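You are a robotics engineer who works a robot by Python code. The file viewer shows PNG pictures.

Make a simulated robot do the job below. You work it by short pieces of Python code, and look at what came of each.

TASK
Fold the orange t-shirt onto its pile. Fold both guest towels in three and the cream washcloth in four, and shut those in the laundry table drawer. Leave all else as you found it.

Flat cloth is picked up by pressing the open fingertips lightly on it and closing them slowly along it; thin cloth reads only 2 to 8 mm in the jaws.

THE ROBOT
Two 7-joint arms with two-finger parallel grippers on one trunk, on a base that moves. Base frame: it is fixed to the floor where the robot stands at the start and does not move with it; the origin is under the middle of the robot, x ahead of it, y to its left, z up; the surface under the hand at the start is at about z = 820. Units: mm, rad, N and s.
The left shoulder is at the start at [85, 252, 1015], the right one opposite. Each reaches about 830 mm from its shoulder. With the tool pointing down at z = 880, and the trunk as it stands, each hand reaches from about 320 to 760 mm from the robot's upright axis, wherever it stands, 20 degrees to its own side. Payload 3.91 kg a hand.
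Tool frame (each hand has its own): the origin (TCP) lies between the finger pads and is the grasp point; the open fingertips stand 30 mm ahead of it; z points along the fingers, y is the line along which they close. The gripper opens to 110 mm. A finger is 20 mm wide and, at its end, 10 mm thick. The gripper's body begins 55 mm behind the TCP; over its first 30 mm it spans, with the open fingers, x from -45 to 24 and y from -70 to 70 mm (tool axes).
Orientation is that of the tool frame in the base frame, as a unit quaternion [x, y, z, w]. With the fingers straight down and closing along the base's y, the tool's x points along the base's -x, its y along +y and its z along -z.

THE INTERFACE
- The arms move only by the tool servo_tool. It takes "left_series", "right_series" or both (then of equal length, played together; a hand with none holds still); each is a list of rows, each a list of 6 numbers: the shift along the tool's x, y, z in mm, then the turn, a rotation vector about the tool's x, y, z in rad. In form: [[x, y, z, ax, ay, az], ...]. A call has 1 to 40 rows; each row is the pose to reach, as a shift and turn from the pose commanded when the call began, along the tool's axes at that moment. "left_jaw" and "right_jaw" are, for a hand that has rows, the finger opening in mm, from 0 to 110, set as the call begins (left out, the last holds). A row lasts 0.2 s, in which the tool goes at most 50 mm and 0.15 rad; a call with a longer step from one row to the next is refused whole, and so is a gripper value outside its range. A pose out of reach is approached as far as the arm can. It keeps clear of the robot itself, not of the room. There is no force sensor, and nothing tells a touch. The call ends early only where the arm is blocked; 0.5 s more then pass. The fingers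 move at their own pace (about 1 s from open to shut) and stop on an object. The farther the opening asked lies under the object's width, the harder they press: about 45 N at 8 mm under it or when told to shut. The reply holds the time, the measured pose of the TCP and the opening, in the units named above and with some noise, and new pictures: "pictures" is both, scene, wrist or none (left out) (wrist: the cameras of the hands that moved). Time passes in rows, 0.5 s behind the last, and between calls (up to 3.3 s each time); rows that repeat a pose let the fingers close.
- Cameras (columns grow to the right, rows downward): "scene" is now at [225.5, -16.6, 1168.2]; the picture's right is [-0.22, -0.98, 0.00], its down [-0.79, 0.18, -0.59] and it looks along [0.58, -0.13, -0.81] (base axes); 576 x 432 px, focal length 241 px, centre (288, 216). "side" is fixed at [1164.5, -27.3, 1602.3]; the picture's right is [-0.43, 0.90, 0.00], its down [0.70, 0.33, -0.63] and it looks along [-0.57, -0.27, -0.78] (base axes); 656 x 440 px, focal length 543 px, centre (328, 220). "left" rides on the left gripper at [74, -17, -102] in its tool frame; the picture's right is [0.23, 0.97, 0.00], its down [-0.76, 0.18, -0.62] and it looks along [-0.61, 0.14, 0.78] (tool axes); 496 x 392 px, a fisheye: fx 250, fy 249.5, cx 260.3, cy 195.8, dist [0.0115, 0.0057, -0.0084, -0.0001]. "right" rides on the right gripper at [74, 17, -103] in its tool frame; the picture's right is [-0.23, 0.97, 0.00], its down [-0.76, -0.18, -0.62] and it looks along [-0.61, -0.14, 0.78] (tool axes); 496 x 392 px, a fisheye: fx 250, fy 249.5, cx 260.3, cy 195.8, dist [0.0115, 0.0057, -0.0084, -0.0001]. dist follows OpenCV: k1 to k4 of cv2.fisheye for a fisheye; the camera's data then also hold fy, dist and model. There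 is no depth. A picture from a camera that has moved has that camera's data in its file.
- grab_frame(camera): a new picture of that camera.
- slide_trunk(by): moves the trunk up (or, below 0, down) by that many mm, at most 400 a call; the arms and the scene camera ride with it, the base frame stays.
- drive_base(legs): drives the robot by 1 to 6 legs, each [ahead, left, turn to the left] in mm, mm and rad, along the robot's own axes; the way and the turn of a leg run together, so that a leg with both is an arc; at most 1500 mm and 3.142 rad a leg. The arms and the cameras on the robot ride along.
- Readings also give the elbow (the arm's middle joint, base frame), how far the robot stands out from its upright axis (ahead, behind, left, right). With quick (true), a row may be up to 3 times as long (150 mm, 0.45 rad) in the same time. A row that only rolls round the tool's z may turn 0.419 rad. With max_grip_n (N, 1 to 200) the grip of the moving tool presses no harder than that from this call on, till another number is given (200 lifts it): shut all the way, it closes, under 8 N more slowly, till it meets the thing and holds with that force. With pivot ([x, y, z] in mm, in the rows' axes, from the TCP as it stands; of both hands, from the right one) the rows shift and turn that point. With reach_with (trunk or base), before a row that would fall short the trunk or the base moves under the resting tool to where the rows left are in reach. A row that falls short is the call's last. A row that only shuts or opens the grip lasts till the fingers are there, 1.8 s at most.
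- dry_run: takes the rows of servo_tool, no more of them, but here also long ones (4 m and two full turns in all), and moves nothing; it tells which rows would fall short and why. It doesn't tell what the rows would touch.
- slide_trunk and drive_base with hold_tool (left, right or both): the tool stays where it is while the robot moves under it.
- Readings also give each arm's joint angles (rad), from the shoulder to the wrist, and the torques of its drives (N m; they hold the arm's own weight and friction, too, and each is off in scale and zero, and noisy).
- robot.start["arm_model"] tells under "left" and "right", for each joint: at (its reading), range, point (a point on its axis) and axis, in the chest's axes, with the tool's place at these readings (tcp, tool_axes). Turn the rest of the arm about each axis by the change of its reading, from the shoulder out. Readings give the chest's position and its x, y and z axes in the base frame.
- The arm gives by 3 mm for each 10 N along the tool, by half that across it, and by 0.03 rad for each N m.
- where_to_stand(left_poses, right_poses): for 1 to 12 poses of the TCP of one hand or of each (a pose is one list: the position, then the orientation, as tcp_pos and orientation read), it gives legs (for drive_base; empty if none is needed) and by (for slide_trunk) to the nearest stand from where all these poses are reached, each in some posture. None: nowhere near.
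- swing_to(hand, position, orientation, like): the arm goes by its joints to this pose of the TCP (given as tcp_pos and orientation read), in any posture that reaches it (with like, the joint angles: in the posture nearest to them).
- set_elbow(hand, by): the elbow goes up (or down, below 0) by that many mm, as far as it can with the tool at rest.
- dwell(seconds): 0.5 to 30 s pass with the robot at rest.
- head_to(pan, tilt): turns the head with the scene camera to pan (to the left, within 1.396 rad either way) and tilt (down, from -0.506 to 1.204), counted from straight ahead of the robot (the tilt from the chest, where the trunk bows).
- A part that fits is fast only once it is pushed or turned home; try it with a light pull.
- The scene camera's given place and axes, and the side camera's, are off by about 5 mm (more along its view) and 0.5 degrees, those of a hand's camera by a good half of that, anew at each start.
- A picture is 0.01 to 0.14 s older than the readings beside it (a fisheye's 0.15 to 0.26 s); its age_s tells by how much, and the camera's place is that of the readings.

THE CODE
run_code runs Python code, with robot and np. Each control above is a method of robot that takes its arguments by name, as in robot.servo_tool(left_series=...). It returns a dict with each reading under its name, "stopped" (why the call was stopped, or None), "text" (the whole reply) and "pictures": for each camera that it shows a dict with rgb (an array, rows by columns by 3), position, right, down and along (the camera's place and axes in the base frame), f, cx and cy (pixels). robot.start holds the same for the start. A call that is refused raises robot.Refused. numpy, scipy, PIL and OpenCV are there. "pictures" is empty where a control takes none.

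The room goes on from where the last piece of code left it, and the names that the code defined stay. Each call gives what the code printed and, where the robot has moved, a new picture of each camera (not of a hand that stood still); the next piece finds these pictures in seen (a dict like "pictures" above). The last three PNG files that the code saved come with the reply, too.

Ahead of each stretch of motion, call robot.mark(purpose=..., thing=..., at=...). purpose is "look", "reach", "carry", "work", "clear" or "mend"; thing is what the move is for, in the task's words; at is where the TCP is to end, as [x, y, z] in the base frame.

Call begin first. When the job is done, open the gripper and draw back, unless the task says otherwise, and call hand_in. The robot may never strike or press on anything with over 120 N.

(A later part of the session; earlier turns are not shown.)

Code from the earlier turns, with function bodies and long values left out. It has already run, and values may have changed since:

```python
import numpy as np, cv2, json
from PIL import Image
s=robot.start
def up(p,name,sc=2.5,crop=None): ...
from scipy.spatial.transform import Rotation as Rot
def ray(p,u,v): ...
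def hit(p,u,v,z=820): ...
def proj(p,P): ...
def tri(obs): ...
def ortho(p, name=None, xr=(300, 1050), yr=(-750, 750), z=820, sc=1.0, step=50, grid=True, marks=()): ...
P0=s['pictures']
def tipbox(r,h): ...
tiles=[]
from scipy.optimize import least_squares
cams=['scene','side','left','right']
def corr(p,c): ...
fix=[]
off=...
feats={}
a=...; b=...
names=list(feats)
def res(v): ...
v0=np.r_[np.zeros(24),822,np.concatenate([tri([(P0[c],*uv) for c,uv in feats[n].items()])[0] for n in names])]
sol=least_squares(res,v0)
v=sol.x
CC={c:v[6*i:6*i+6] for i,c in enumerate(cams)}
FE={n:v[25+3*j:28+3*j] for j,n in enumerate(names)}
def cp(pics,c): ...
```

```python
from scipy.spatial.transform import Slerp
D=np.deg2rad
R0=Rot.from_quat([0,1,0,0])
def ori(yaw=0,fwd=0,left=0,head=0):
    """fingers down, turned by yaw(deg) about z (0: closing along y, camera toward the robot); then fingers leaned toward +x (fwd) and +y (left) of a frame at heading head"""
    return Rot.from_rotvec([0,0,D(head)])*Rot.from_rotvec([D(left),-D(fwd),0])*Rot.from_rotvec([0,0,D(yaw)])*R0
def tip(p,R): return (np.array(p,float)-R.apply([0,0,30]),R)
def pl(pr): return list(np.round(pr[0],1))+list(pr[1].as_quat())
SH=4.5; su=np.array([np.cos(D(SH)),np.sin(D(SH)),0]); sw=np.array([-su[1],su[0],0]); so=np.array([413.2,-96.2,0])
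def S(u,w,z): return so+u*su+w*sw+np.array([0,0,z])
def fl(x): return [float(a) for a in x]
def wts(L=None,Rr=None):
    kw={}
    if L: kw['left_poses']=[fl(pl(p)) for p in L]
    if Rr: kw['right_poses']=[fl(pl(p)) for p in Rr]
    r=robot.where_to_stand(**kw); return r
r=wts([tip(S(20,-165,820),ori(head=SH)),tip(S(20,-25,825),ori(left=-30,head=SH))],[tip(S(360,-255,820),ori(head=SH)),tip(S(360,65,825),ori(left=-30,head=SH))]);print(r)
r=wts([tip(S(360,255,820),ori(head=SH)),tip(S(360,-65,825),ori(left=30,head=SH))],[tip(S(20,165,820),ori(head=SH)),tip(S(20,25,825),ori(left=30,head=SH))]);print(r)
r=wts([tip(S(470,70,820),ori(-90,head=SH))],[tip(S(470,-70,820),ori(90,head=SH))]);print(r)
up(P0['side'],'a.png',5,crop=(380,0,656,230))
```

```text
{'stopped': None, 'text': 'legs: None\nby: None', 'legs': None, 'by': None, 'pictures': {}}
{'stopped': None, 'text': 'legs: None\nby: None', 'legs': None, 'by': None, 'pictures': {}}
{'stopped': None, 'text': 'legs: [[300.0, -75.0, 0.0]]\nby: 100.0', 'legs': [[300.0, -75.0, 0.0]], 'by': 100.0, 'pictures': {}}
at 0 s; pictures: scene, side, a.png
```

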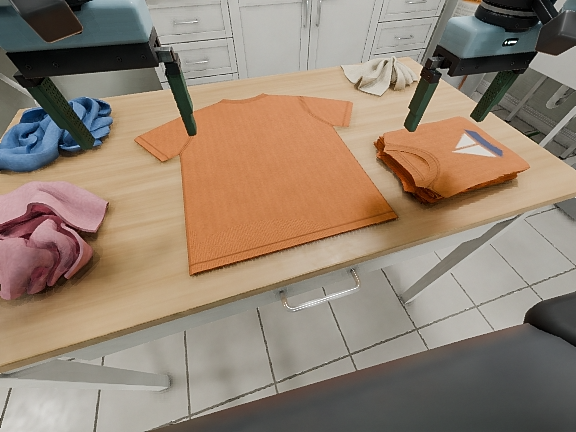

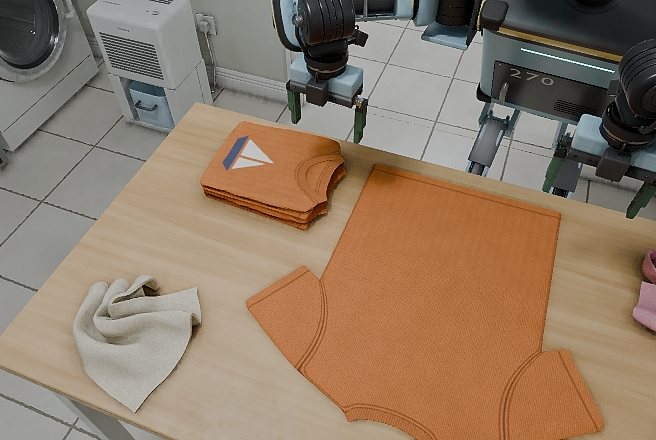

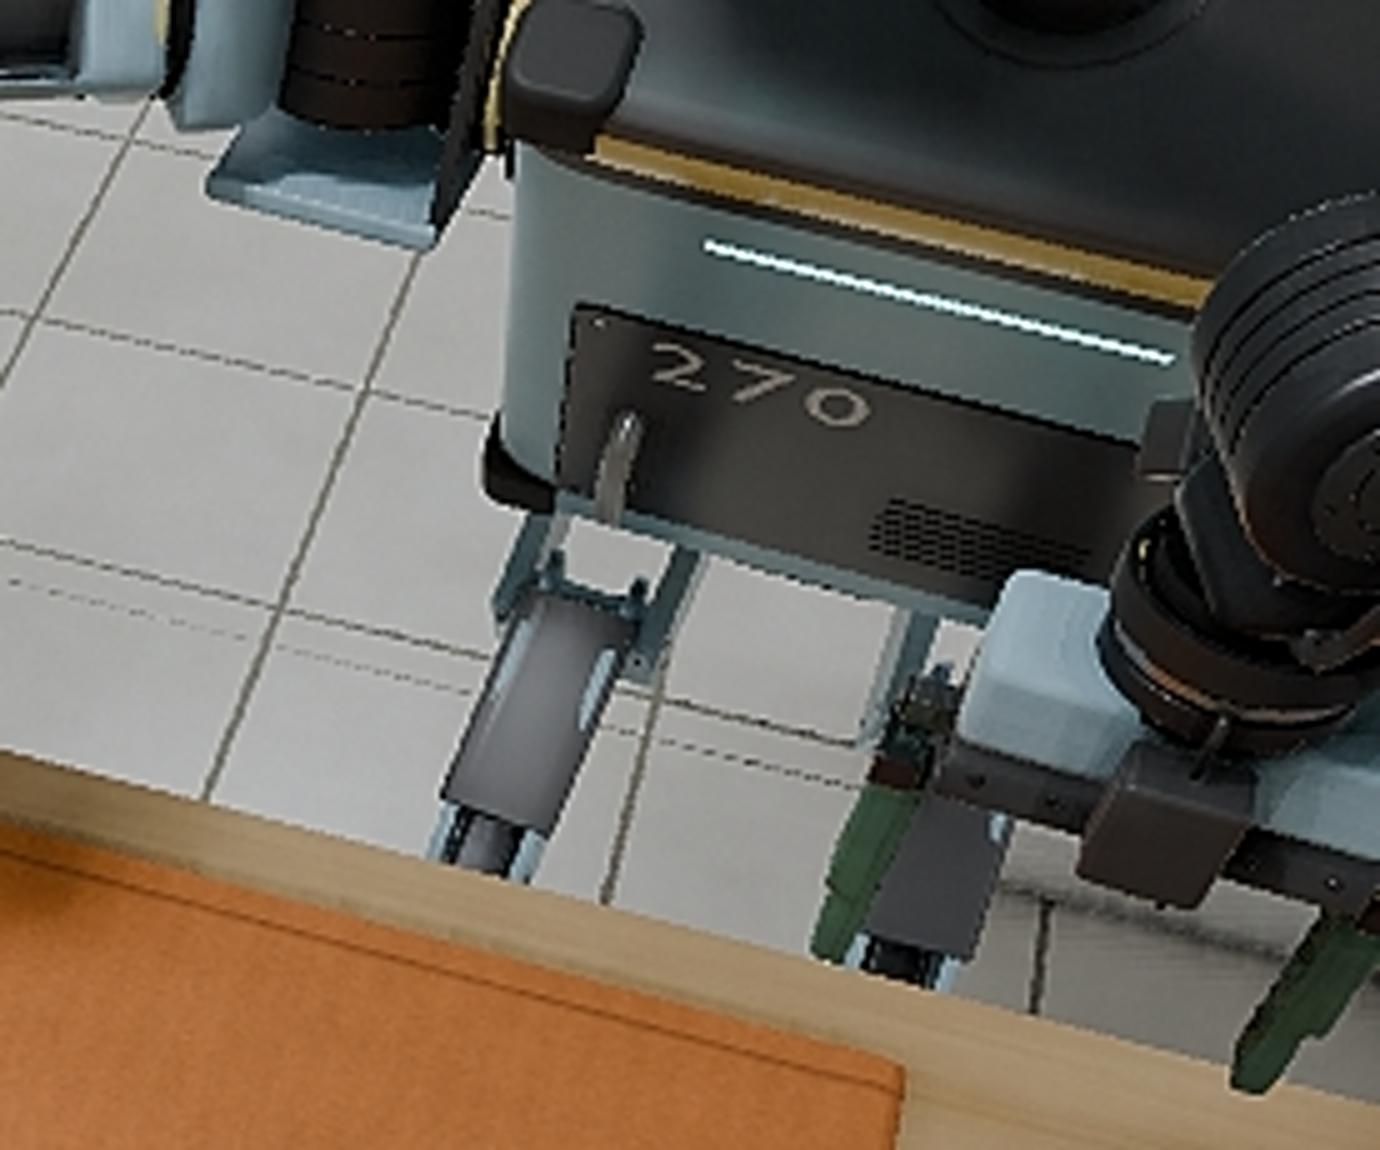

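```python
AM=s['arm_model']
def rv(a,t):
    K=np.array([[0,-a[2],a[1]],[a[2],0,-a[0]],[-a[1],a[0],0]]);return np.eye(3)+np.sin(t)*K+(1-np.cos(t))*K@K
MD={}
for h in('left','right'):
    m=AM[h];ax=np.array(m['axis']);ax/=np.linalg.norm(ax,axis=1)[:,None]
    MD[h]=(np.array(m['at']),np.array(m['point']),ax,np.array(m['tcp']),Rot.from_matrix(np.array(m['tool_axes']).T).as_matrix(),np.array(m['range']))
def fk(h,q):
    at,pt,ax,tcp,TA,_=MD[h];R=np.eye(3);t=np.zeros(3);pts=[];axs=[]
    for i in range(7):
        pts.append(R@pt[i]+t);axs.append(R@ax[i])
        Ri=rv(ax[i],q[i]-at[i]);t=R@(pt[i]-Ri@pt[i])+t;R=R@Ri
    return R@tcp+t,R@TA,np.array(pts),np.array(axs)
def chest(r): return np.array(r['chest position']),np.array(r['chest axes']).T
def chest_at(x,y,hd,loc=None):
    c,C=loc if loc is not None else (np.array([66.6,0,1026.6]),chest(s)[1])
    Z=Rot.from_rotvec([0,0,D(hd)]).as_matrix();return np.array([x,y,0])+Z@c,Z@C
def ik(h,pr,ch,q0,it=60,marg=.03):
    c,C=ch;p=C.T@(pr[0]-c);Rt=C.T@pr[1].as_matrix();q=np.array(q0,float);rg=MD[h][5];lo=rg[:,0]+marg;hi=rg[:,1]-marg;mid=(lo+hi)/2
    q=np.clip(q,lo,hi)
    for k in range(it):
        t,R,pts,axs=fk(h,q);e=np.r_[(p-t)/300,Rot.from_matrix(Rt@R.T).as_rotvec()]
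        if np.linalg.norm(e)<1e-3: break
        J=np.vstack([np.cross(axs,t-pts).T/300,axs.T]);w=np.ones(7)
        for _ in range(3):
            Jw=J*w;dq=w*(Jw.T@np.linalg.solve(Jw@Jw.T+2e-3*np.eye(6),e))
            b=((q>=hi-1e-6)&(dq>0))|((q<=lo+1e-6)&(dq<0))
            if not b.any():break
            w[b]=0
        dq*=min(1,.3/max(abs(dq).max(),1e-9));q=np.clip(q+dq,lo,hi)
    t,R,pts,axs=fk(h,q)
    return q,float(np.linalg.norm(p-t)+300*np.linalg.norm(Rot.from_matrix(Rt@R.T).as_rotvec())),pts@C.T+c
ch=chest(s)
for h in('left','right'):
    t,R,pts,_=fk(h,s[h+'_joint angles']);print(ch[1]@t+ch[0],(pts@ch[1].T+ch[0]).round())
sd=cp(P0,'side')
for uv in[(494,14),(483,95),(560,122),(600,58)]:
    d=ray(sd,*uv)
    print(uv,[(sd['position']+d*(z-sd['position'][2])/d[2]).round() for z in(1100,1000,900,800,700)])
scn=cp(P0,'scene')
for uv in[(524,322),(300,390)]:
    d=ray(scn,*uv)
    print(uv,[(scn['position']+d*(z-scn['position'][2])/d[2]).round() for z in(1100,1050,1000,950)])
```

```text
[ 517.96578435   92.36583622 1015.42309387] [[  86.  182. 1015.]
 [  86.  252. 1015.]
 [ 178.  288. 1028.]
 [ 402.  345. 1071.]
 [ 458.  271. 1117.]
 [ 518.   92. 1205.]
 [ 518.   92. 1151.]]
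[ 507.59903765 -345.16405061  980.30928528] [[  86. -182. 1015.]
 [  86. -252. 1015.]
 [ 140. -336. 1018.]
 [ 289. -517. 1037.]
 [ 372. -477. 1081.]
 [ 507. -345. 1170.]
 [ 507. -345. 1115.]]
(494, 14) [array([ 275., -139., 1100.]), array([  97., -161., 1000.]), array([ -81., -183.,  900.]), array([-259., -205.,  800.]), array([-436., -227.,  700.])]
(483, 95) [array([ 494.,  -98., 1100.]), array([ 361., -112., 1000.]), array([ 227., -126.,  900.]), array([  93., -140.,  800.]), array([ -40., -154.,  700.])]
(560, 122) [array([ 507.,   14., 1100.]), array([ 376.,   22., 1000.]), array([245.,  30., 900.]), array([114.,  39., 800.]), array([-17.,  47., 700.])]
(600, 58) [array([ 330.,   42., 1100.]), array([ 163.,   56., 1000.]), array([ -4.,  70., 900.]), array([-170.,   84.,  800.]), array([-337.,   98.,  700.])]
(524, 322) [array([ 226.,  -90., 1100.]), array([ 226., -138., 1050.]), array([ 226., -186., 1000.]), array([ 227., -234.,  950.])]
(300, 390) [array([ 225.,  -27., 1100.]), array([ 225.,  -30., 1050.]), array([ 225.,  -32., 1000.]), array([225., -34., 950.])]
at 0 s; pictures: none, as the robot has not moved
```

```python
def spheres(h,q,ch):
    c,C=ch;t,R,pts,_=fk(h,q);S_=[]
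    for a in np.linspace(.3,1,5): S_.append((*(pts[1]+(pts[3]-pts[1])*a),55))
    for a in np.linspace(.15,1,7): S_.append((*(pts[3]+(pts[5]-pts[3])*a),50))
    sg=-1 if h=='left' else 1
    for x,y,z,r in[(0,0,-135,48),(-8,-40,-80,36),(-8,0,-80,36),(-8,40,-80,36),(74,sg*17,-112,28),(-60,0,-80,20),(0,0,-25,22),(0,0,15,18)]:
        S_.append((*(t+R@np.array([x,y,z])),r))
    return np.array(S_)
def bodyclear(Sp):
    lo=np.array([-120,-150,-175]);hi=np.array([125,150,100])
    P=Sp[5:,:3];d=np.linalg.norm(np.maximum(np.maximum(lo-P,P-hi),0),axis=1)-Sp[5:,3]
    dh=np.linalg.norm(P-np.array([10,0,190]),axis=1)-70-Sp[5:,3]
    return min(d.min(),dh.min())
def armclear(A,B): return (np.linalg.norm(A[:,None,:3]-B[None,:,:3],axis=2)-A[:,None,3]-B[None,:,3]).min()
def evalseq(ch,Ls,Rs,qL=None,qR=None,verbose=False):
    qL=s['left_joint angles'] if qL is None else qL;qR=s['right_joint angles'] if qR is None else qR
    E=0;cb=1e9;ca=1e9
    for a,b in zip(Ls,Rs):
        qL,e1,p1=ik('left',a,ch,qL);qR,e2,p2=ik('right',b,ch,qR)
        A=spheres('left',qL,ch);B=spheres('right',qR,ch)
        c1=min(bodyclear(A),bodyclear(B));c2=armclear(A,B)
        if verbose: print(round(e1),round(e2),round(c1),round(c2),qL.round(2),qR.round(2),p1[3].round(),p2[3].round())
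        E=max(E,e1,e2);cb=min(cb,c1);ca=min(ca,c2)
    return round(E),round(cb),round(ca)
out=[]
for ub in(-400,-350,-300,-250):
  for wb in(-100,0,100):
    b=S(ub,wb,0);ch=chest_at(b[0],b[1],SH)
    for ft in(0,20,35):
      for nt in(0,-20):
        far=[tip(S(365,-250,820),ori(fwd=ft,head=SH)),tip(S(365,-96,950),ori(fwd=ft,left=-10,head=SH)),tip(S(365,55,825),ori(fwd=ft,left=-25,head=SH))]
        near=[tip(S(18,-160,820),ori(fwd=nt,head=SH)),tip(S(18,-96,870),ori(fwd=nt,left=-10,head=SH)),tip(S(18,-35,825),ori(fwd=nt,left=-25,head=SH))]
        for nm,(L,Rr) in(('farL',(far,near)),('farR',(near,far))):
            r=evalseq(ch,L,Rr)
            if r[0]<30: print(ub,wb,ft,nt,nm,r)
```

```text
-350 -100 35 0 farL (22, 46, 19)
-350 -100 35 -20 farL (22, 93, -37)
-350 0 35 0 farR (18, 44, -8)
-350 0 35 -20 farR (18, 93, -35)
-300 -100 20 0 farL (22, 4, 54)
-300 -100 20 -20 farL (22, 43, -5)
-300 -100 35 0 farL (0, 4, 52)
-300 -100 35 -20 farL (0, 43, -10)
-300 0 20 0 farR (20, 0, 29)
-300 0 20 -20 farR (20, 43, -4)
-300 0 35 0 farR (0, 0, 35)
-300 0 35 -20 farR (0, 43, -5)
-250 -100 20 0 farL (0, -28, 90)
-250 -100 20 -20 farL (0, -4, 28)
-250 -100 35 0 farL (0, -28, 57)
-250 -100 35 -20 farL (0, -4, 16)
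-250 0 20 0 farR (0, -28, 63)
-250 0 20 -20 farR (0, -6, 32)
-250 0 35 0 farR (0, -28, 63)
-250 0 35 -20 farR (0, -6, 22)
at 0 s; pictures: none, as the robot has not moved
```

```python
from scipy.interpolate import PchipInterpolator, CubicSpline
from scipy.spatial.transform import RotationSpline
H=('left','right');last=s;CMD={}
def meas(r,h): return (np.array(r[h+'_tcp_pos'],float),Rot.from_quat(r[h+'_orientation']))
def sync(hs=H):
    for h in hs: CMD[h]=meas(last,h)
sync()
def tipof(pr): return pr[0]+pr[1].apply([0,0,30])
def rep(r):
    o=f"t={r['time']} stop={r['stopped']} "
    for h in H:
        m=meas(r,h);o+=f"| {h} tip {tipof(m).round(1)} d {(m[0]-CMD[h][0]).round(1)} a {np.rad2deg((m[1]*CMD[h][1].inv()).magnitude()):.1f} w {r[h+'_width']} "
    print(o)
def plan(W,v=40,w=.13,n=None,ease=True):
    """W: hand -> waypoints (after the present pose); returns hand -> poses, one per row"""
    full={h:[CMD[h]]+list(p) for h,p in W.items()};m=len(next(iter(full.values())))
    seg=[max(max(np.linalg.norm(p[i+1][0]-p[i][0])/v,(p[i+1][1]*p[i][1].inv()).magnitude()/w) for p in full.values()) for i in range(m-1)]
    T=np.r_[0,np.cumsum(np.maximum(seg,.05))]
    F={h:(PchipInterpolator(T,np.array([a[0] for a in p])),Slerp(T,Rot.concatenate([a[1] for a in p]))) for h,p in full.items()}
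    N=n or max(1,int(np.ceil(T[-1]+(1.5 if ease and T[-1]>1 else 0))))
    while True:
        sp=np.ones(N)
        if ease and N>=3: sp[0]=sp[-1]=.45
        if ease and N>=6: sp[0]=sp[-1]=.35;sp[1]=sp[-2]=.8
        t=np.minimum(np.cumsum(sp)/sp.sum()*T[-1],T[-1])
        out={h:[(f(x),g(x)) for x in t] for h,(f,g) in F.items()}
        ok=all(np.linalg.norm(b[0]-a[0])<49 and (b[1]*a[1].inv()).magnitude()<.147 for h in out for a,b in zip([CMD[h]]+out[h],out[h]))
        if ok: return out
        N+=1
def torows(h,ps):
    p0,R=CMD[h];return [fl(np.r_[R.inv().apply(p-p0),(R.inv()*Q).as_rotvec()]) for p,Q in ps]
def dry(PS):
    r=robot.dry_run(**{h+'_series':torows(h,p[:40]) for h,p in PS.items()});print('dry:',r['text'][:900]);return r
def play(PS,jaw=None,hold=0,quiet=False,**kw):
    global last
    PS={h:list(p)+[p[-1]]*hold for h,p in PS.items()};N=len(next(iter(PS.values())))
    for i in range(0,N,40):
        a={h+'_series':torows(h,p[i:i+40]) for h,p in PS.items()}
        if jaw is not None and i==0:
            for h in PS:
                j=jaw.get(h) if isinstance(jaw,dict) else jaw
                if j is not None:a[h+'_jaw']=float(j)
        last=robot.servo_tool(**a,**kw)
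        for h,p in PS.items(): CMD[h]=p[i:i+40][-1]
        if last['stopped']:
            print('STOPPED',last['text'][:700]);rep(last);raise RuntimeError('stopped')
    if not quiet: rep(last)
    return last
def mk(L,Rr): return {h:p for h,p in(('left',L),('right',Rr)) if p}
def mv(L=None,Rr=None,v=40,w=.13,n=None,ease=True,**kw): return play(plan(mk(L,Rr),v,w,n,ease),**kw)
def mark(p,t,at): robot.mark(purpose=p,thing=t,at=fl(at))
def drive(x,y,hd,**kw):
    global last
    bx,by,bh=last['robot x, y, heading'];d=Rot.from_rotvec([0,0,-bh]).apply([x-bx,y-by,0]);a=D(hd)-bh
    # a leg with a turn is an arc: chord = way turned by half the turn
    k=1 if abs(a)<1e-6 else (a/2)/np.sin(a/2);d=Rot.from_rotvec([0,0,-a/2]).apply(d)*k
    last=robot.drive_base(legs=[fl([d[0],d[1],a])],**kw);sync();print(last['stopped'],last['robot x, y, heading'],last['chest position']);rep(last);return last
def simpath(PS,step=2):
    ch=chest(last);q={h:last[h+'_joint angles'] for h in H};N=len(next(iter(PS.values())))
    seq={h:(PS[h] if h in PS else [CMD[h]]*N) for h in H};idx=sorted(set(list(range(0,N,step))+[N-1]))
    return evalseq(ch,[seq['left'][i] for i in idx],[seq['right'][i] for i in idx],q['left'],q['right'])
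b=S(-305,0,0)
mark('reach','orange t-shirt',S(365,-255,850))
drive(b[0],b[1],SH);print(last['text'])
```

```text
None [106.8, -116.7, 0.071] [176.5, -113.3, 1026.6]
t=2.0 stop=None | left tip [617.7  12.6 984.3] d [0. 0. 0.] a 0.0 w 110.1 | right tip [ 639.6 -424.2  951.3] d [0. 0. 0.] a 0.0 w 109.9 
time: 2.0
left_tcp_pos: [617.7, 12.5, 1014.3]
left_orientation: [-0.038, 0.999, 0.001, 0.0]
left_width: 110.1
left_joint angles: [2.32, 0.365, -1.18, 1.557, 1.707, -2.011, 1.248]
left_joint torques: [10.06, 1.34, 5.89, -2.24, -0.12, -0.27, -0.05]
left_elbow: [481.2, 258.9, 1069.3]
right_tcp_pos: [639.5, -424.2, 981.3]
right_orientation: [-0.038, 0.999, 0.0, 0.001]
right_width: 109.9
right_joint angles: [2.227, 0.998, -1.159, 1.742, 1.679, -2.011, 0.773]
right_joint torques: [15.26, 0.01, 7.19, -0.6, 0.01, 0.02, -0.11]
right_elbow: [435.4, -611.5, 1037.0]
trunk travel left (down, up): [-275.0, 239.0]
robot x, y, heading: [106.8, -116.7, 0.071]
stands out: [564.0, 319.0, 420.0, 593.0]
chest position: [176.5, -113.3, 1026.6]
chest axes: [[0.8177, 0.0608, -0.5725], [-0.074, 0.9973, 0.0003], [0.5709, 0.0421, 0.8199]]
head pan, tilt: [-0.222, 0.937]
at 2 s; pictures: scene, right, left, side
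```

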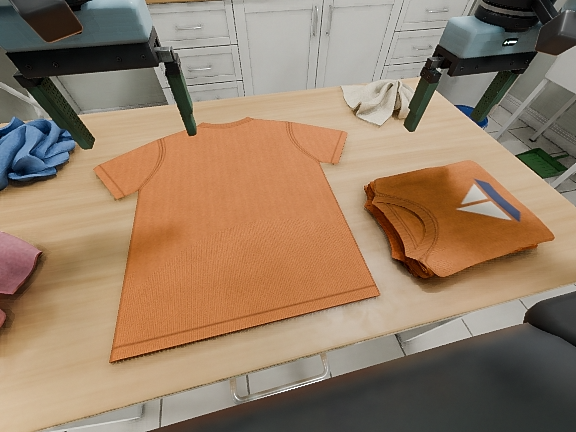

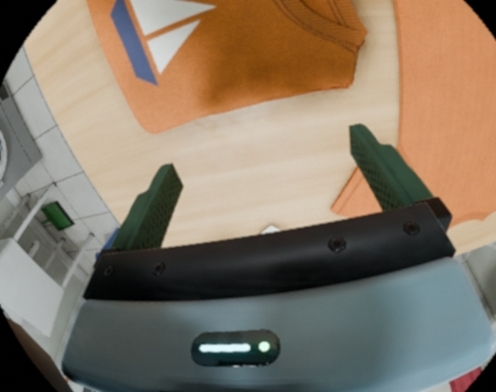

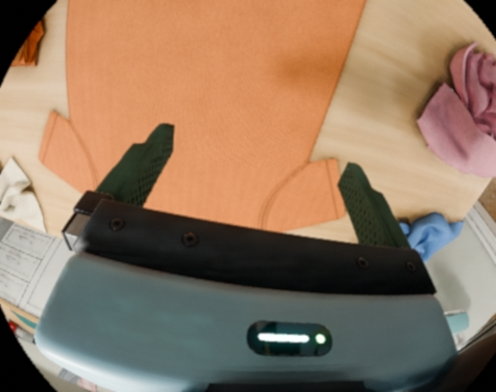

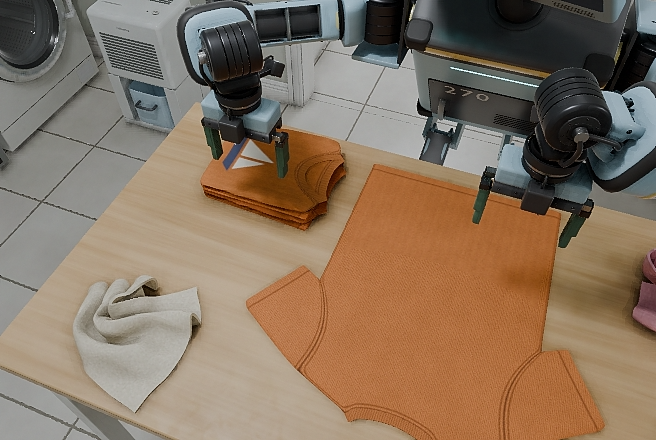

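```python
def low(p,R,g=0):
    """pose whose lowest fingertip corner is at height p[2], tip centre over p[:2]"""
    cs=np.array([[x,y,0] for x in(-10,10) for y in(-g/2-8,g/2+8)]);dz=-R.apply(cs)[:,2].min()
    return tip(np.array(p,float)+[0,0,dz],R)
def arc(a,b,h,n=6):
    out=[];sl=Slerp([0,1],Rot.concatenate([a[1],b[1]]));ta,tb=tipof(a),tipof(b)
    for t in np.linspace(0,1,n+1)[1:]:
        k=.5*t+.5*(1-np.cos(np.pi*t))/2
        out.append(tip(ta+(tb-ta)*k+[0,0,h*np.sin(np.pi*t)],sl(t)))
    return out
for nt in(0,-8,-15):
    Rf=ori(fwd=33,head=SH);Rn=ori(fwd=nt,head=SH)
    gR=low(S(368,-252,819),Rf);gL=low(S(18,-159,819),Rn)
    eR=low(S(368,40,827),ori(fwd=33,left=-12,head=SH));eL=low(S(18,-53,827),ori(fwd=nt,left=-12,head=SH))
    u_=lambda p,d:(p[0]+[0,0,d],p[1])
    PS=plan({'left':[u_(gL,40),gL]+arc(gL,eL,45),'right':[u_(gR,40),gR]+arc(gR,eR,115)},v=48,w=.14)
    print(nt,len(PS['left']),simpath(PS));dry(PS)
ortho(cp(seen,'scene'),'a.png',z=821,marks=list(FE.values()))
```

```text
0 27 (0, 5, 53)
dry: left hand would fall short: row 9, 10, 11, 12, 13, 14, 15 (row 9: the arm would meet the robot's body; short by 8.0 mm and 0.0 rad; another posture of the arm reaches the last pose; with reach_with the robot looks for a place from which the rows are in reach)
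-8 26 (0, 17, 40)
dry: left hand would fall short: row 10, 11 (row 10: the arm would meet the robot's body; short by 21.0 mm and 0.017 rad; another posture of the arm reaches the last pose; with reach_with the robot looks for a place from which the rows are in reach)
-15 26 (0, 34, 18)
dry: left hand would fall short: row 10, 11 (row 10: the arm would meet the robot's body; short by 11.0 mm and 0.017 rad; another posture of the arm reaches the last pose; with reach_with the robot looks for a place from which the rows are in reach)
at 2 s; pictures: scene, side, a.png
```

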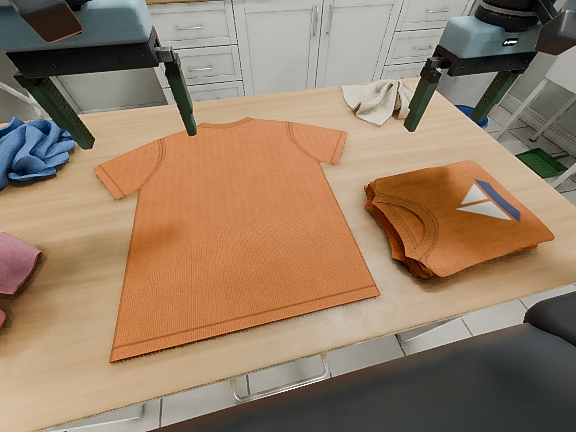

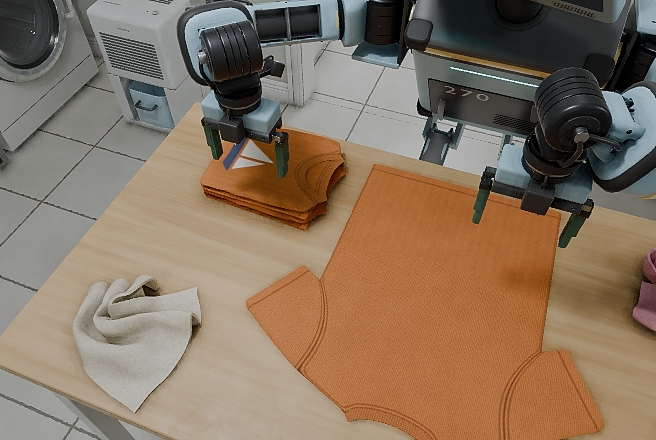

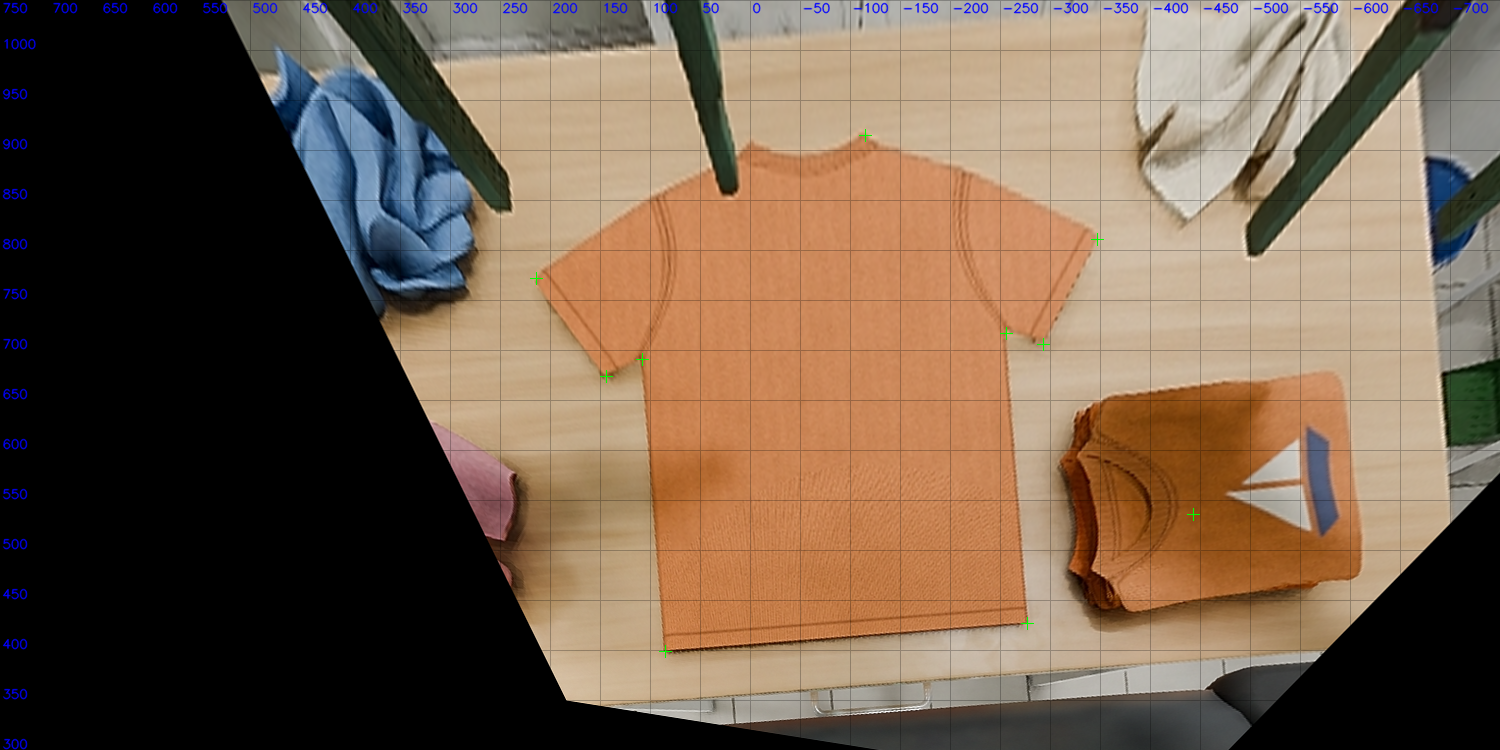

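```python
for un,nt,ft in((30,-12,33),(40,-8,33),(40,-14,28),(55,-8,28),(55,0,33),(25,-18,25),(70,0,30)):
    Rf=ori(fwd=ft,head=SH);Rn=ori(fwd=nt,head=SH)
    gR=low(S(368,-252,819),Rf);gL=low(S(un,-159,819),Rn)
    eR=low(S(368,40,827),ori(fwd=ft,left=-12,head=SH));eL=low(S(un,-53,827),ori(fwd=nt,left=-12,head=SH))
    PS=plan({'left':[u_(gL,40),gL]+arc(gL,eL,45),'right':[u_(gR,40),gR]+arc(gR,eR,115)},v=48,w=.14)
    print(un,nt,ft,len(PS['left']),simpath(PS));dry(PS)
```

```text
30 -12 33 26 (0, 38, 18)
dry: left hand would fall short: row 10, 11 (row 10: the arm would meet the robot's body; short by 9.0 mm and 0.017 rad; another posture of the arm reaches the last pose; with reach_with the robot looks for a place from which the rows are in reach)
40 -8 33 26 (0, 38, 22)
dry: left hand would fall short: row 10, 11 (row 10: the arm would meet the robot's body; short by 18.0 mm and 0.017 rad; another posture of the arm reaches the last pose; with reach_with the robot looks for a place from which the rows are in reach)
40 -14 28 26 (0, 53, 2)
dry: left hand would fall short: row 10 (row 10: the arm would meet the robot's body; short by 10.0 mm and 0.017 rad; another posture of the arm reaches the last pose; with reach_with the robot looks for a place from which the rows are in reach)
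55 -8 28 25 (0, 53, 9)
dry: left hand would fall short: row 10 (row 10: the arm would meet the robot's body; short by 21.0 mm and 0.017 rad; another posture of the arm reaches the last pose; with reach_with the robot looks for a place from which the rows are in reach)
55 0 33 25 (0, 37, 27)
dry: left hand would fall short: row 9, 10, 11 (row 9: the arm would meet the robot's body; short by 12.0 mm and 0.0 rad; another posture of the arm reaches the last pose; with reach_with the robot looks for a place from which the rows are in reach)
25 -18 25 26 (0, 49, 1)
dry: left hand would fall short: row 10 (row 10: the arm would meet the robot's body; short by 8.0 mm and 0.017 rad; another posture of the arm reaches the last pose; with reach_with the robot looks for a place from which the rows are in reach)
70 0 30 25 (0, 51, 17)
dry: left hand would fall short: row 9, 10 (row 9: the arm would meet the robot's body; short by 10.0 mm and 0.0 rad; another posture of the arm reaches the last pose; with reach_with the robot looks for a place from which the rows are in reach)
at 2 s; pictures: scene, side
```

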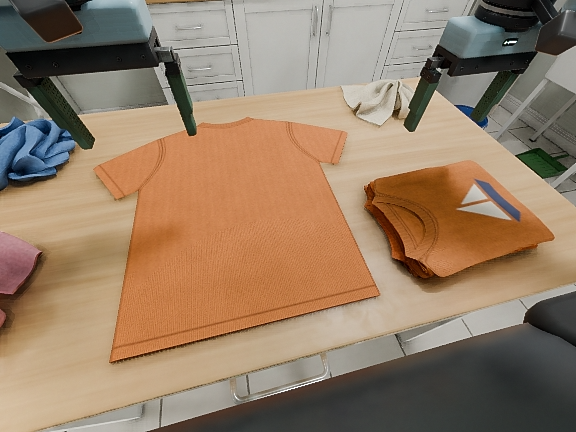

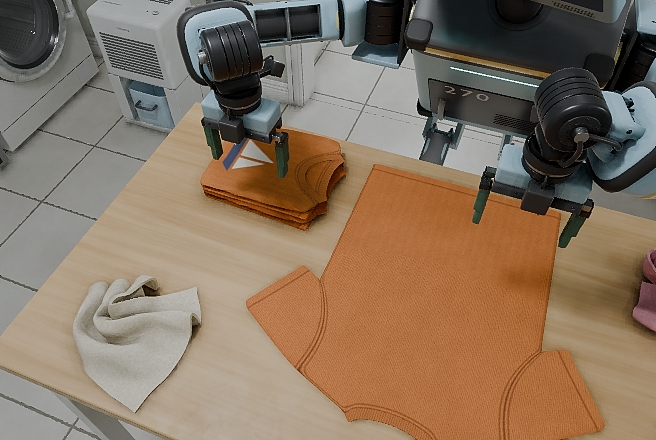

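```python
for un,nt,ln,wv in((20,-10,0,-159),(20,-10,-8,-159),(20,-10,-15,-159),(20,-10,0,-140),(20,-10,0,-130)):
    gL=low(S(un,wv,819),ori(fwd=nt,left=ln,head=SH))
    PS=plan({'left':[u_(gL,30),gL]},v=30,w=.14)
    print(un,nt,ln,wv,len(PS['left']));dry(PS)
print('low first')
gL=low(S(20,-159,819),ori(fwd=-10,head=SH))
PS=plan({'left':[low(S(80,0,860),gL[1]),u_(gL,20),gL]},v=30,w=.14);print(len(PS['left']));dry(PS)
print(evalseq(chest(last),PS['left'][::2],[CMD['right']]*20,verbose=True))
```

```text
20 -10 0 -159 14
dry: left hand would fall short: row 11 (row 11: the arm would meet the robot's body; short by 20.0 mm and 0.017 rad; another posture of the arm reaches the last pose; with reach_with the robot looks for a place from which the rows are in reach)
20 -10 -8 -159 14
dry: every row is in reach
20 -10 -15 -159 14
dry: every row is in reach
20 -10 0 -140 14
dry: every row is in reach
20 -10 0 -130 14
dry: every row is in reach
low first
15
dry: every row is in reach
0 0 170 283 [ 2.32  0.38 -1.22  1.59  1.73 -1.98  1.27] [ 2.28  1.01 -1.23  1.74  1.7  -1.98  0.77] [ 481.  260. 1071.] [ 430. -614. 1046.]
0 0 147 268 [ 2.24  0.39 -1.23  1.76  1.76 -1.92  1.42] [ 2.28  1.01 -1.23  1.74  1.7  -1.98  0.77] [ 483.  262. 1045.] [ 430. -614. 1046.]
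0 0 114 251 [ 2.17  0.35 -1.27  1.86  1.76 -1.86  1.56] [ 2.28  1.01 -1.23  1.74  1.7  -1.98  0.77] [ 490.  249. 1022.] [ 430. -614. 1046.]
0 0 89 233 [ 2.13  0.26 -1.31  1.88  1.76 -1.81  1.66] [ 2.28  1.01 -1.23  1.74  1.7  -1.98  0.77] [ 498.  222. 1006.] [ 430. -614. 1046.]
0 0 68 203 [ 2.12  0.12 -1.34  1.84  1.75 -1.78  1.76] [ 2.28  1.01 -1.23  1.74  1.7  -1.98  0.77] [ 506.  175. 1002.] [ 430. -614. 1046.]
0 0 45 148 [ 2.13 -0.09 -1.37  1.69  1.72 -1.74  1.82] [ 2.28  1.01 -1.23  1.74  1.7  -1.98  0.77] [ 506.  103. 1005.] [ 430. -614. 1046.]
0 0 41 108 [ 2.13 -0.24 -1.4   1.56  1.69 -1.71  1.82] [ 2.28  1.01 -1.23  1.74  1.7  -1.98  0.77] [ 498.   56. 1006.] [ 430. -614. 1046.]
0 0 54 112 [ 2.1  -0.24 -1.44  1.56  1.66 -1.68  1.81] [ 2.28  1.01 -1.23  1.74  1.7  -1.98  0.77] [497.  55. 993.] [ 430. -614. 1046.]
(0, 41, 108)
at 2 s; pictures: scene, side
```

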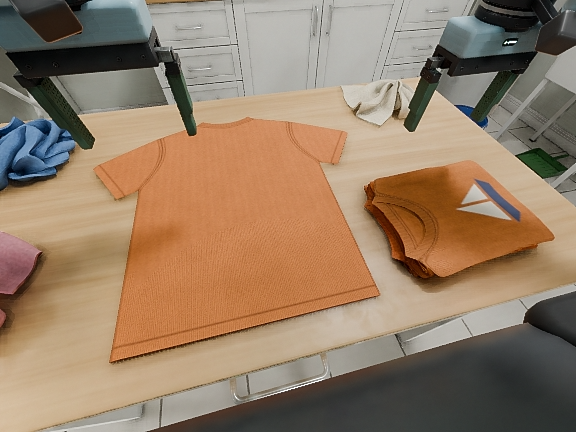

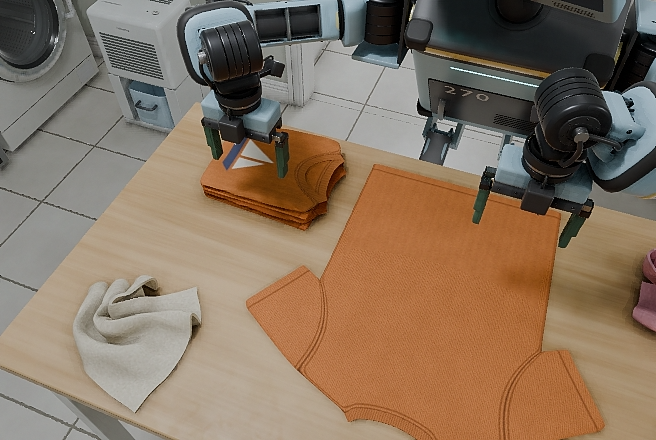

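```python
Rf=ori(fwd=32,head=SH);Rn=ori(fwd=-10,head=SH)
gR=low(S(373,-249,819),Rf);gL=low(S(16,-156,819),Rn)
W={'left':[low(S(80,0,862),Rn),u_(gL,14)],'right':[low(S(335,-270,885),ori(fwd=22,head=SH)),u_(gR,14)]}
PS=plan(W,v=42);r=dry(PS);print(simpath(PS))
if 'every row' in r['text']:
    mark('reach','orange t-shirt',gR[0])
    play(PS,jaw=40,pictures='both')
    PA=last['pictures']
    a=ortho(cp(PA,'left'),None,xr=(360,520),yr=(-340,-160),z=821,sc=4,step=20,marks=[FE['hemR']]);b=ortho(cp(PA,'right'),None,xr=(700,860),yr=(-400,-220),z=821,sc=4,step=20,marks=[FE['cuffRout'],FE['cuffRin']])
    Image.fromarray(np.hstack([a,b])).save('a.png')
```

```text
dry: every row is in reach
(0, 42, 98)
t=4.8 stop=None | left tip [ 439.8 -251.7  839.1] d [-1.5 -1.   4.3] a 0.4 w 40.4 | right tip [ 804.6 -315.1  836.2] d [ 0.1  0.1 -2. ] a 0.1 w 39.5
at 5 s; pictures: scene, right, left, side, a.png
```

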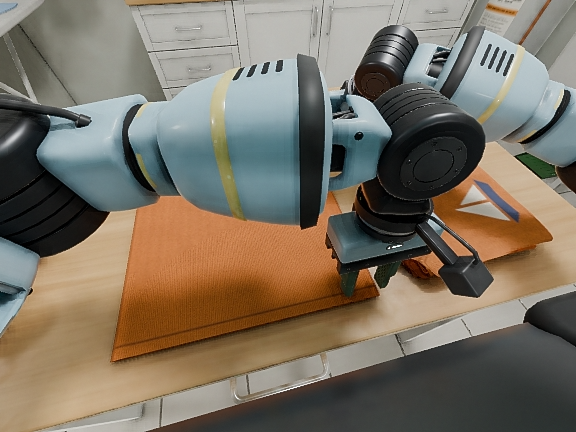

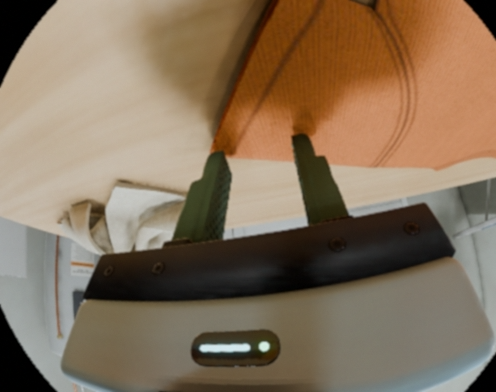

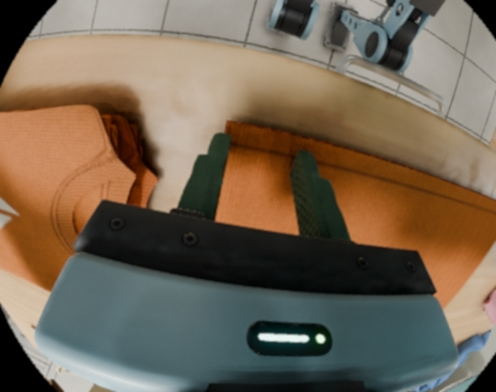

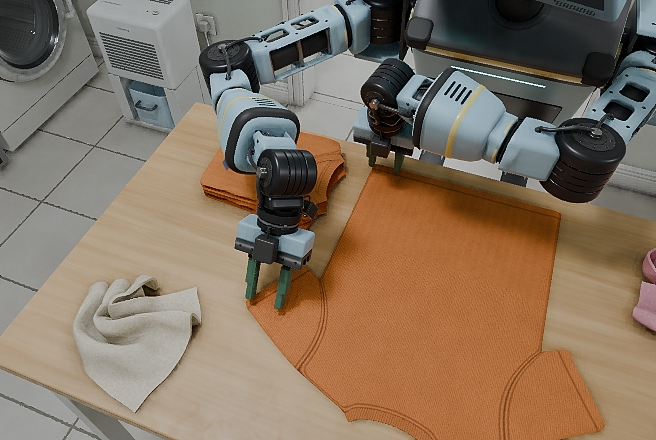

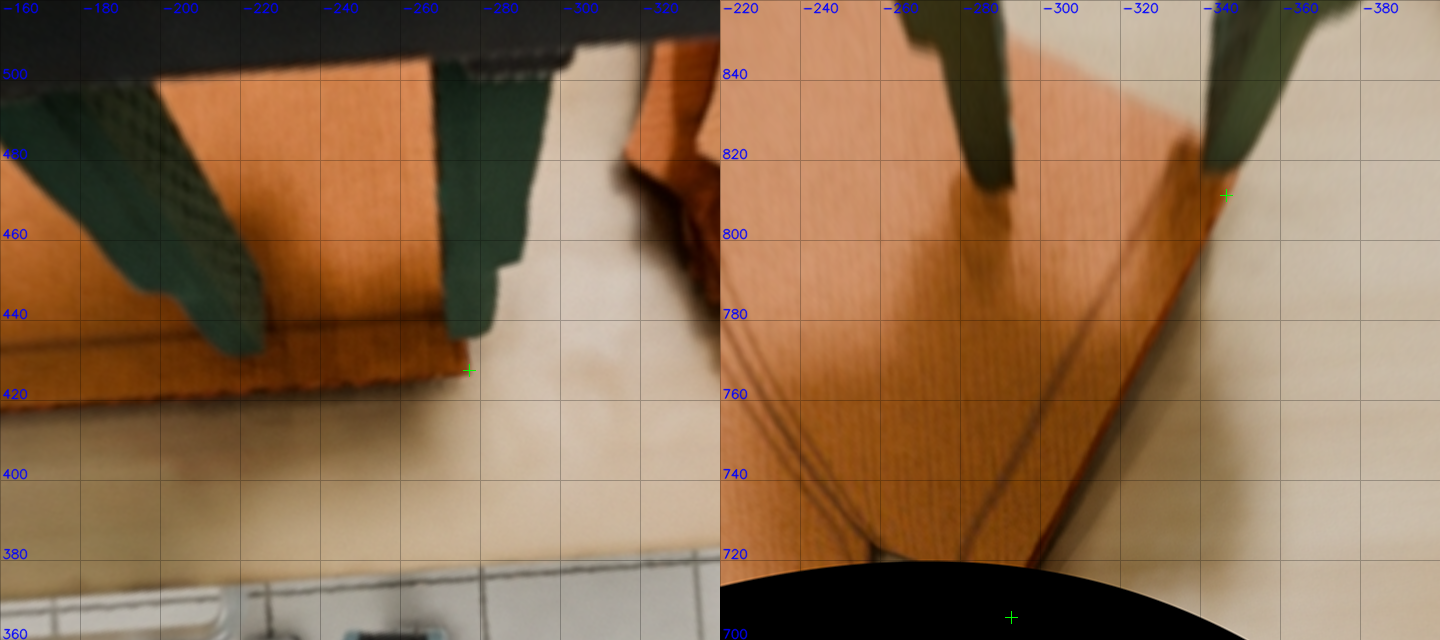

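```python
print(last['left_joint torques'],last['right_joint torques'])
mv([gL],[gR],n=3,hold=1)
print(last['left_joint torques'],last['right_joint torques'],last['chest position'])
```

```text
[7.52, 2.89, 6.03, -2.07, -0.05, -0.16, 0.02] [18.45, 0.34, 8.33, 0.48, -0.43, 0.35, -0.1]
t=5.7 stop=None | left tip [ 439.3 -250.2  824.4] d [-2.   0.5  3.6] a 0.4 w 40.4 | right tip [ 804.8 -315.8  827.3] d [ 0.1 -0.6  3. ] a 0.3 w 39.5 
[7.77, 1.55, 6.16, -1.82, 0.18, -0.31, 0.02] [15.46, 0.59, 6.29, 0.62, -0.09, 0.04, -0.07] [175.4, -112.3, 1028.6]
at 6 s; pictures: scene, right, left, side
```

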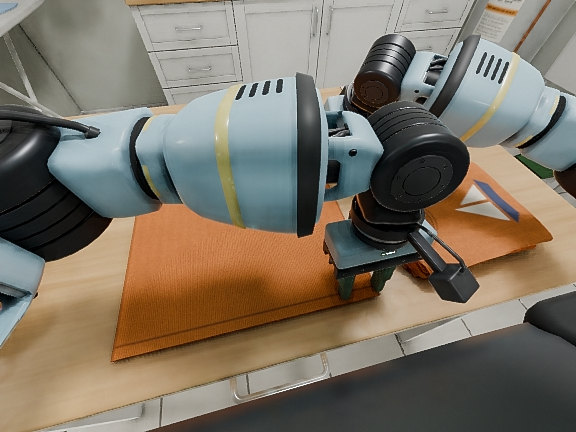

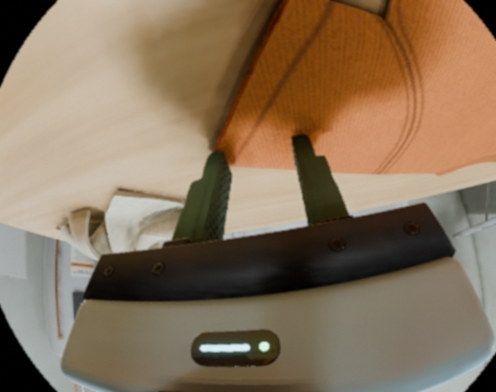

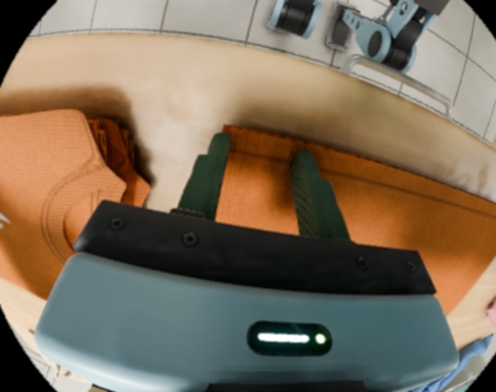

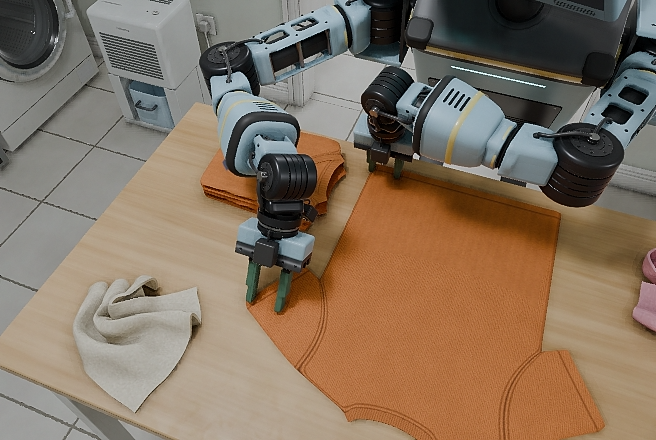

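```python
def bias(h,d): CMD[h]=(CMD[h][0]+np.array(d,float),CMD[h][1])
def sh(p,d): return (p[0]+np.array(d,float),p[1])
bias('left',[-1.7,0,4]);bias('right',[0,0,-2])
mv([sh(CMD['left'],[0,0,-4.5])],n=1,hold=1)
print(last['left_joint torques'])
t0=last['time']
mv([sh(CMD['left'],sw*14)],[sh(CMD['right'],sw*14)],n=5,ease=False,jaw=0,max_grip_n=7.5,hold=2)
```

```text
t=6.2 stop=None | left tip [ 439.5 -249.9  823. ] d [-0.2  0.7  2.7] a 0.2 w 40.4 | right tip [ 804.7 -315.7  827.3] d [-0.  -0.5  5. ] a 0.3 w 39.5 
[6.56, 1.38, 3.77, -1.37, -0.06, -0.13, -0.1]
t=8.1 stop=None | left tip [ 439.8 -236.7  824.6] d [ 1.2 -0.3  4.3] a 0.2 w 13.7 | right tip [ 803.3 -301.2  826.6] d [-0.2  0.1  4.3] a 0.2 w 13.8
at 8 s; pictures: scene, right, left, side
```

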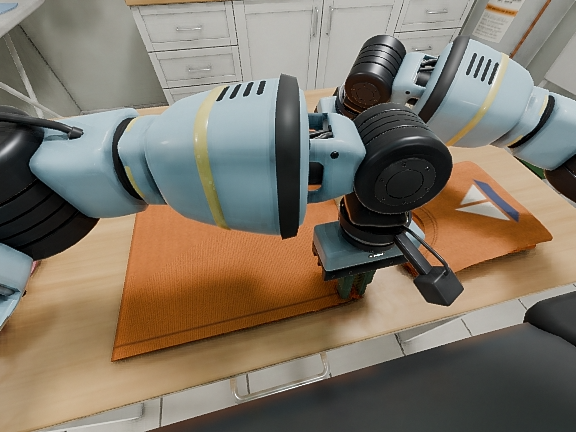

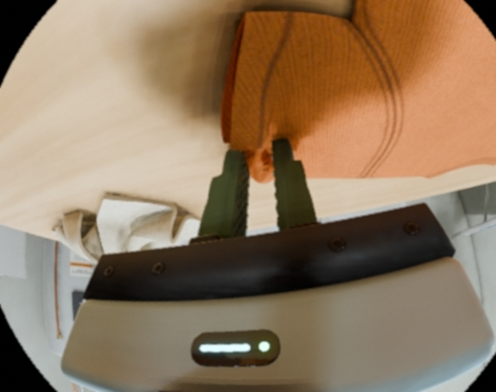

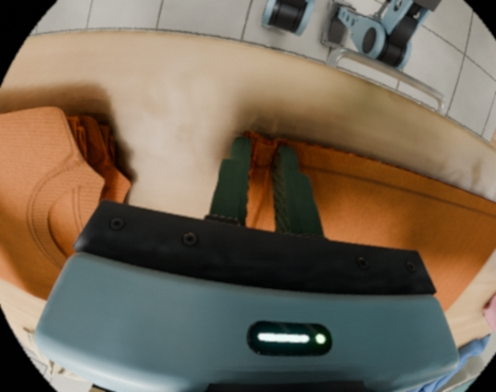

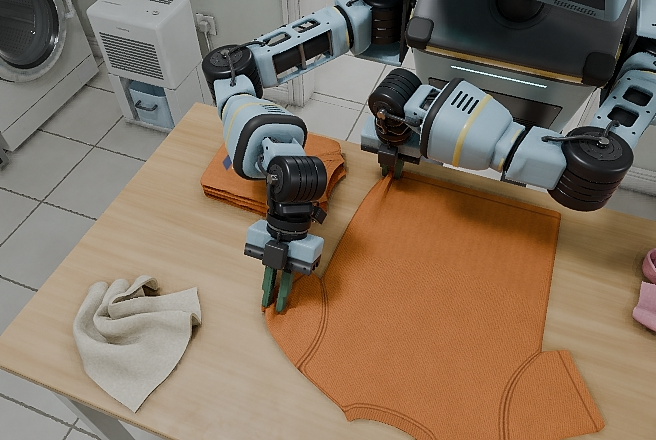

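```python
mv([sh(CMD['left'],sw*3+[0,0,1])],[sh(CMD['right'],sw*3+[0,0,1])],n=2,ease=False,jaw=0,max_grip_n=30,hold=1,pictures='wrist')
a=cv2.resize(last['pictures']['left']['rgb'][90:250,180:360],None,fx=4,fy=4,interpolation=cv2.INTER_CUBIC);b=cv2.resize(last['pictures']['right']['rgb'][90:250,180:360],None,fx=4,fy=4,interpolation=cv2.INTER_CUBIC)
Image.fromarray(np.hstack([a,b])).save('a.png')
```

```text
t=9.0 stop=None | left tip [ 438.3 -235.6  824.3] d [-0.3 -2.   3.1] a 0.5 w 3.1 | right tip [ 800.8 -298.9  828.4] d [-2.5 -0.5  5.1] a 0.4 w 2.5
at 9 s; pictures: scene, right, left, side, a.png
```

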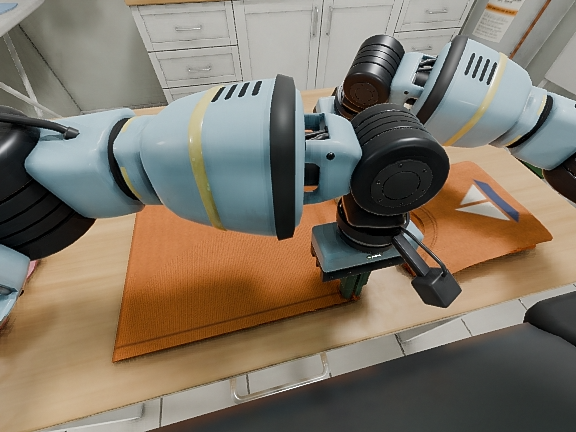

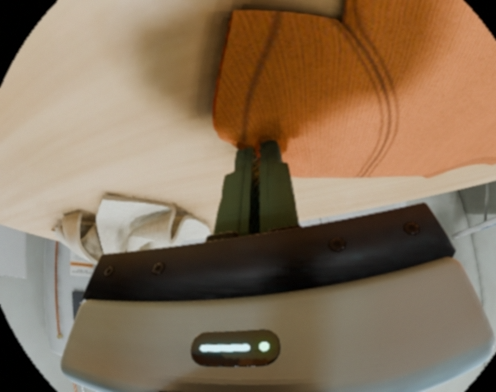

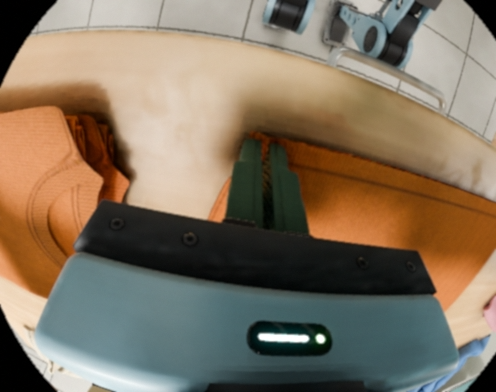

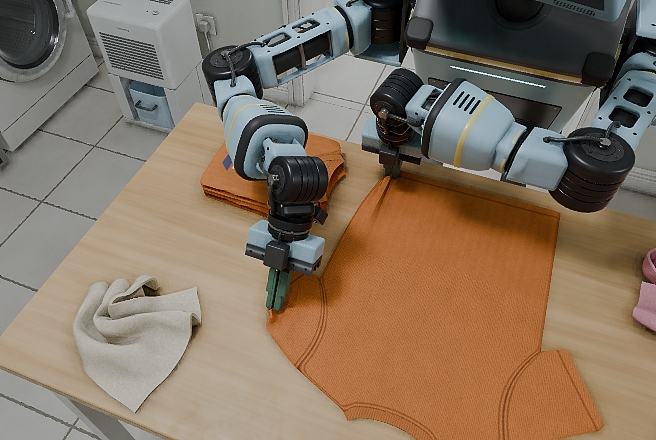

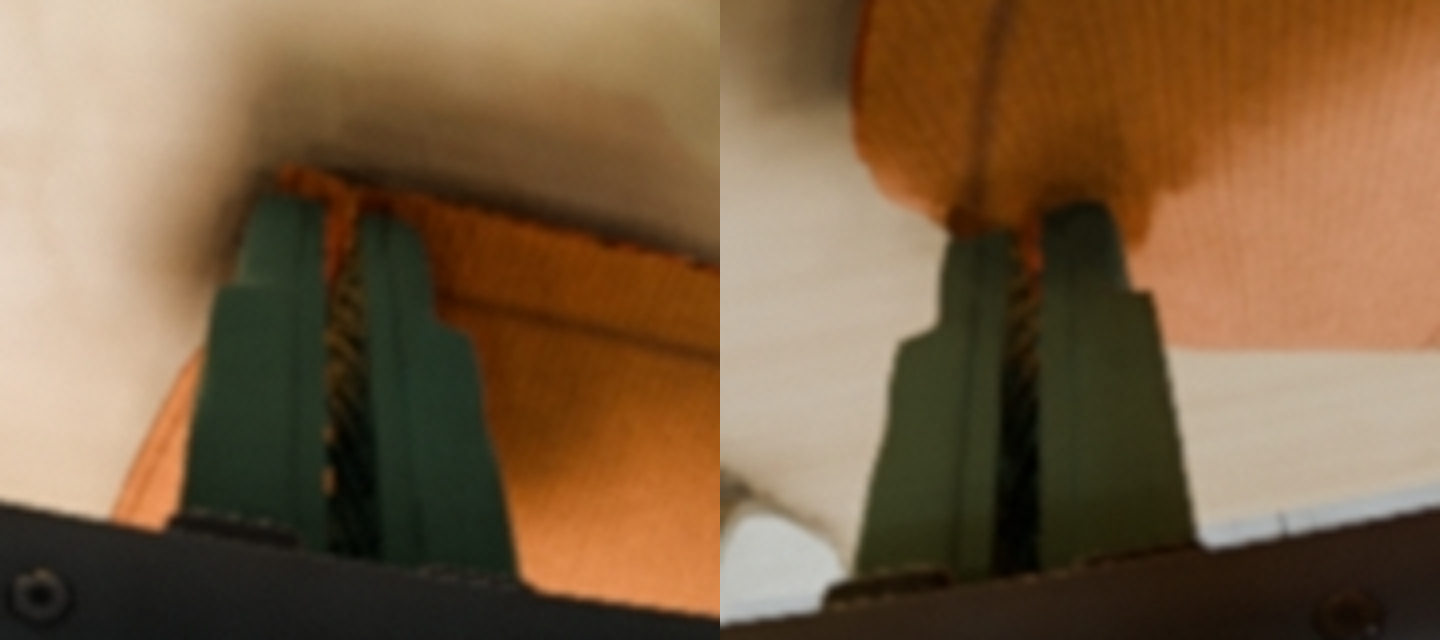

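```python
eR=low(S(373,34,836),ori(fwd=32,left=-15,head=SH));eL=low(S(16,-57,832),ori(fwd=-10,left=-20,head=SH))
PS=plan({'left':arc(CMD['left'],eL,32),'right':arc(CMD['right'],eR,108)},v=28)
print(len(PS['left']),simpath(PS));r=dry(PS)
if 'every row' in r['text']:
    mark('work','orange t-shirt',eR[0])
    play(PS)
```

```text
15 (0, 24, 45)
dry: every row is in reach
t=12.7 stop=None | left tip [ 434.2 -152.1  833.8] d [ 0.6 -0.3 -2.7] a 0.2 w 3.4 | right tip [781.8 -31.7 843.4] d [-0.6  1.4  0.1] a 0.1 w 2.8
at 13 s; pictures: scene, right, left, side
```

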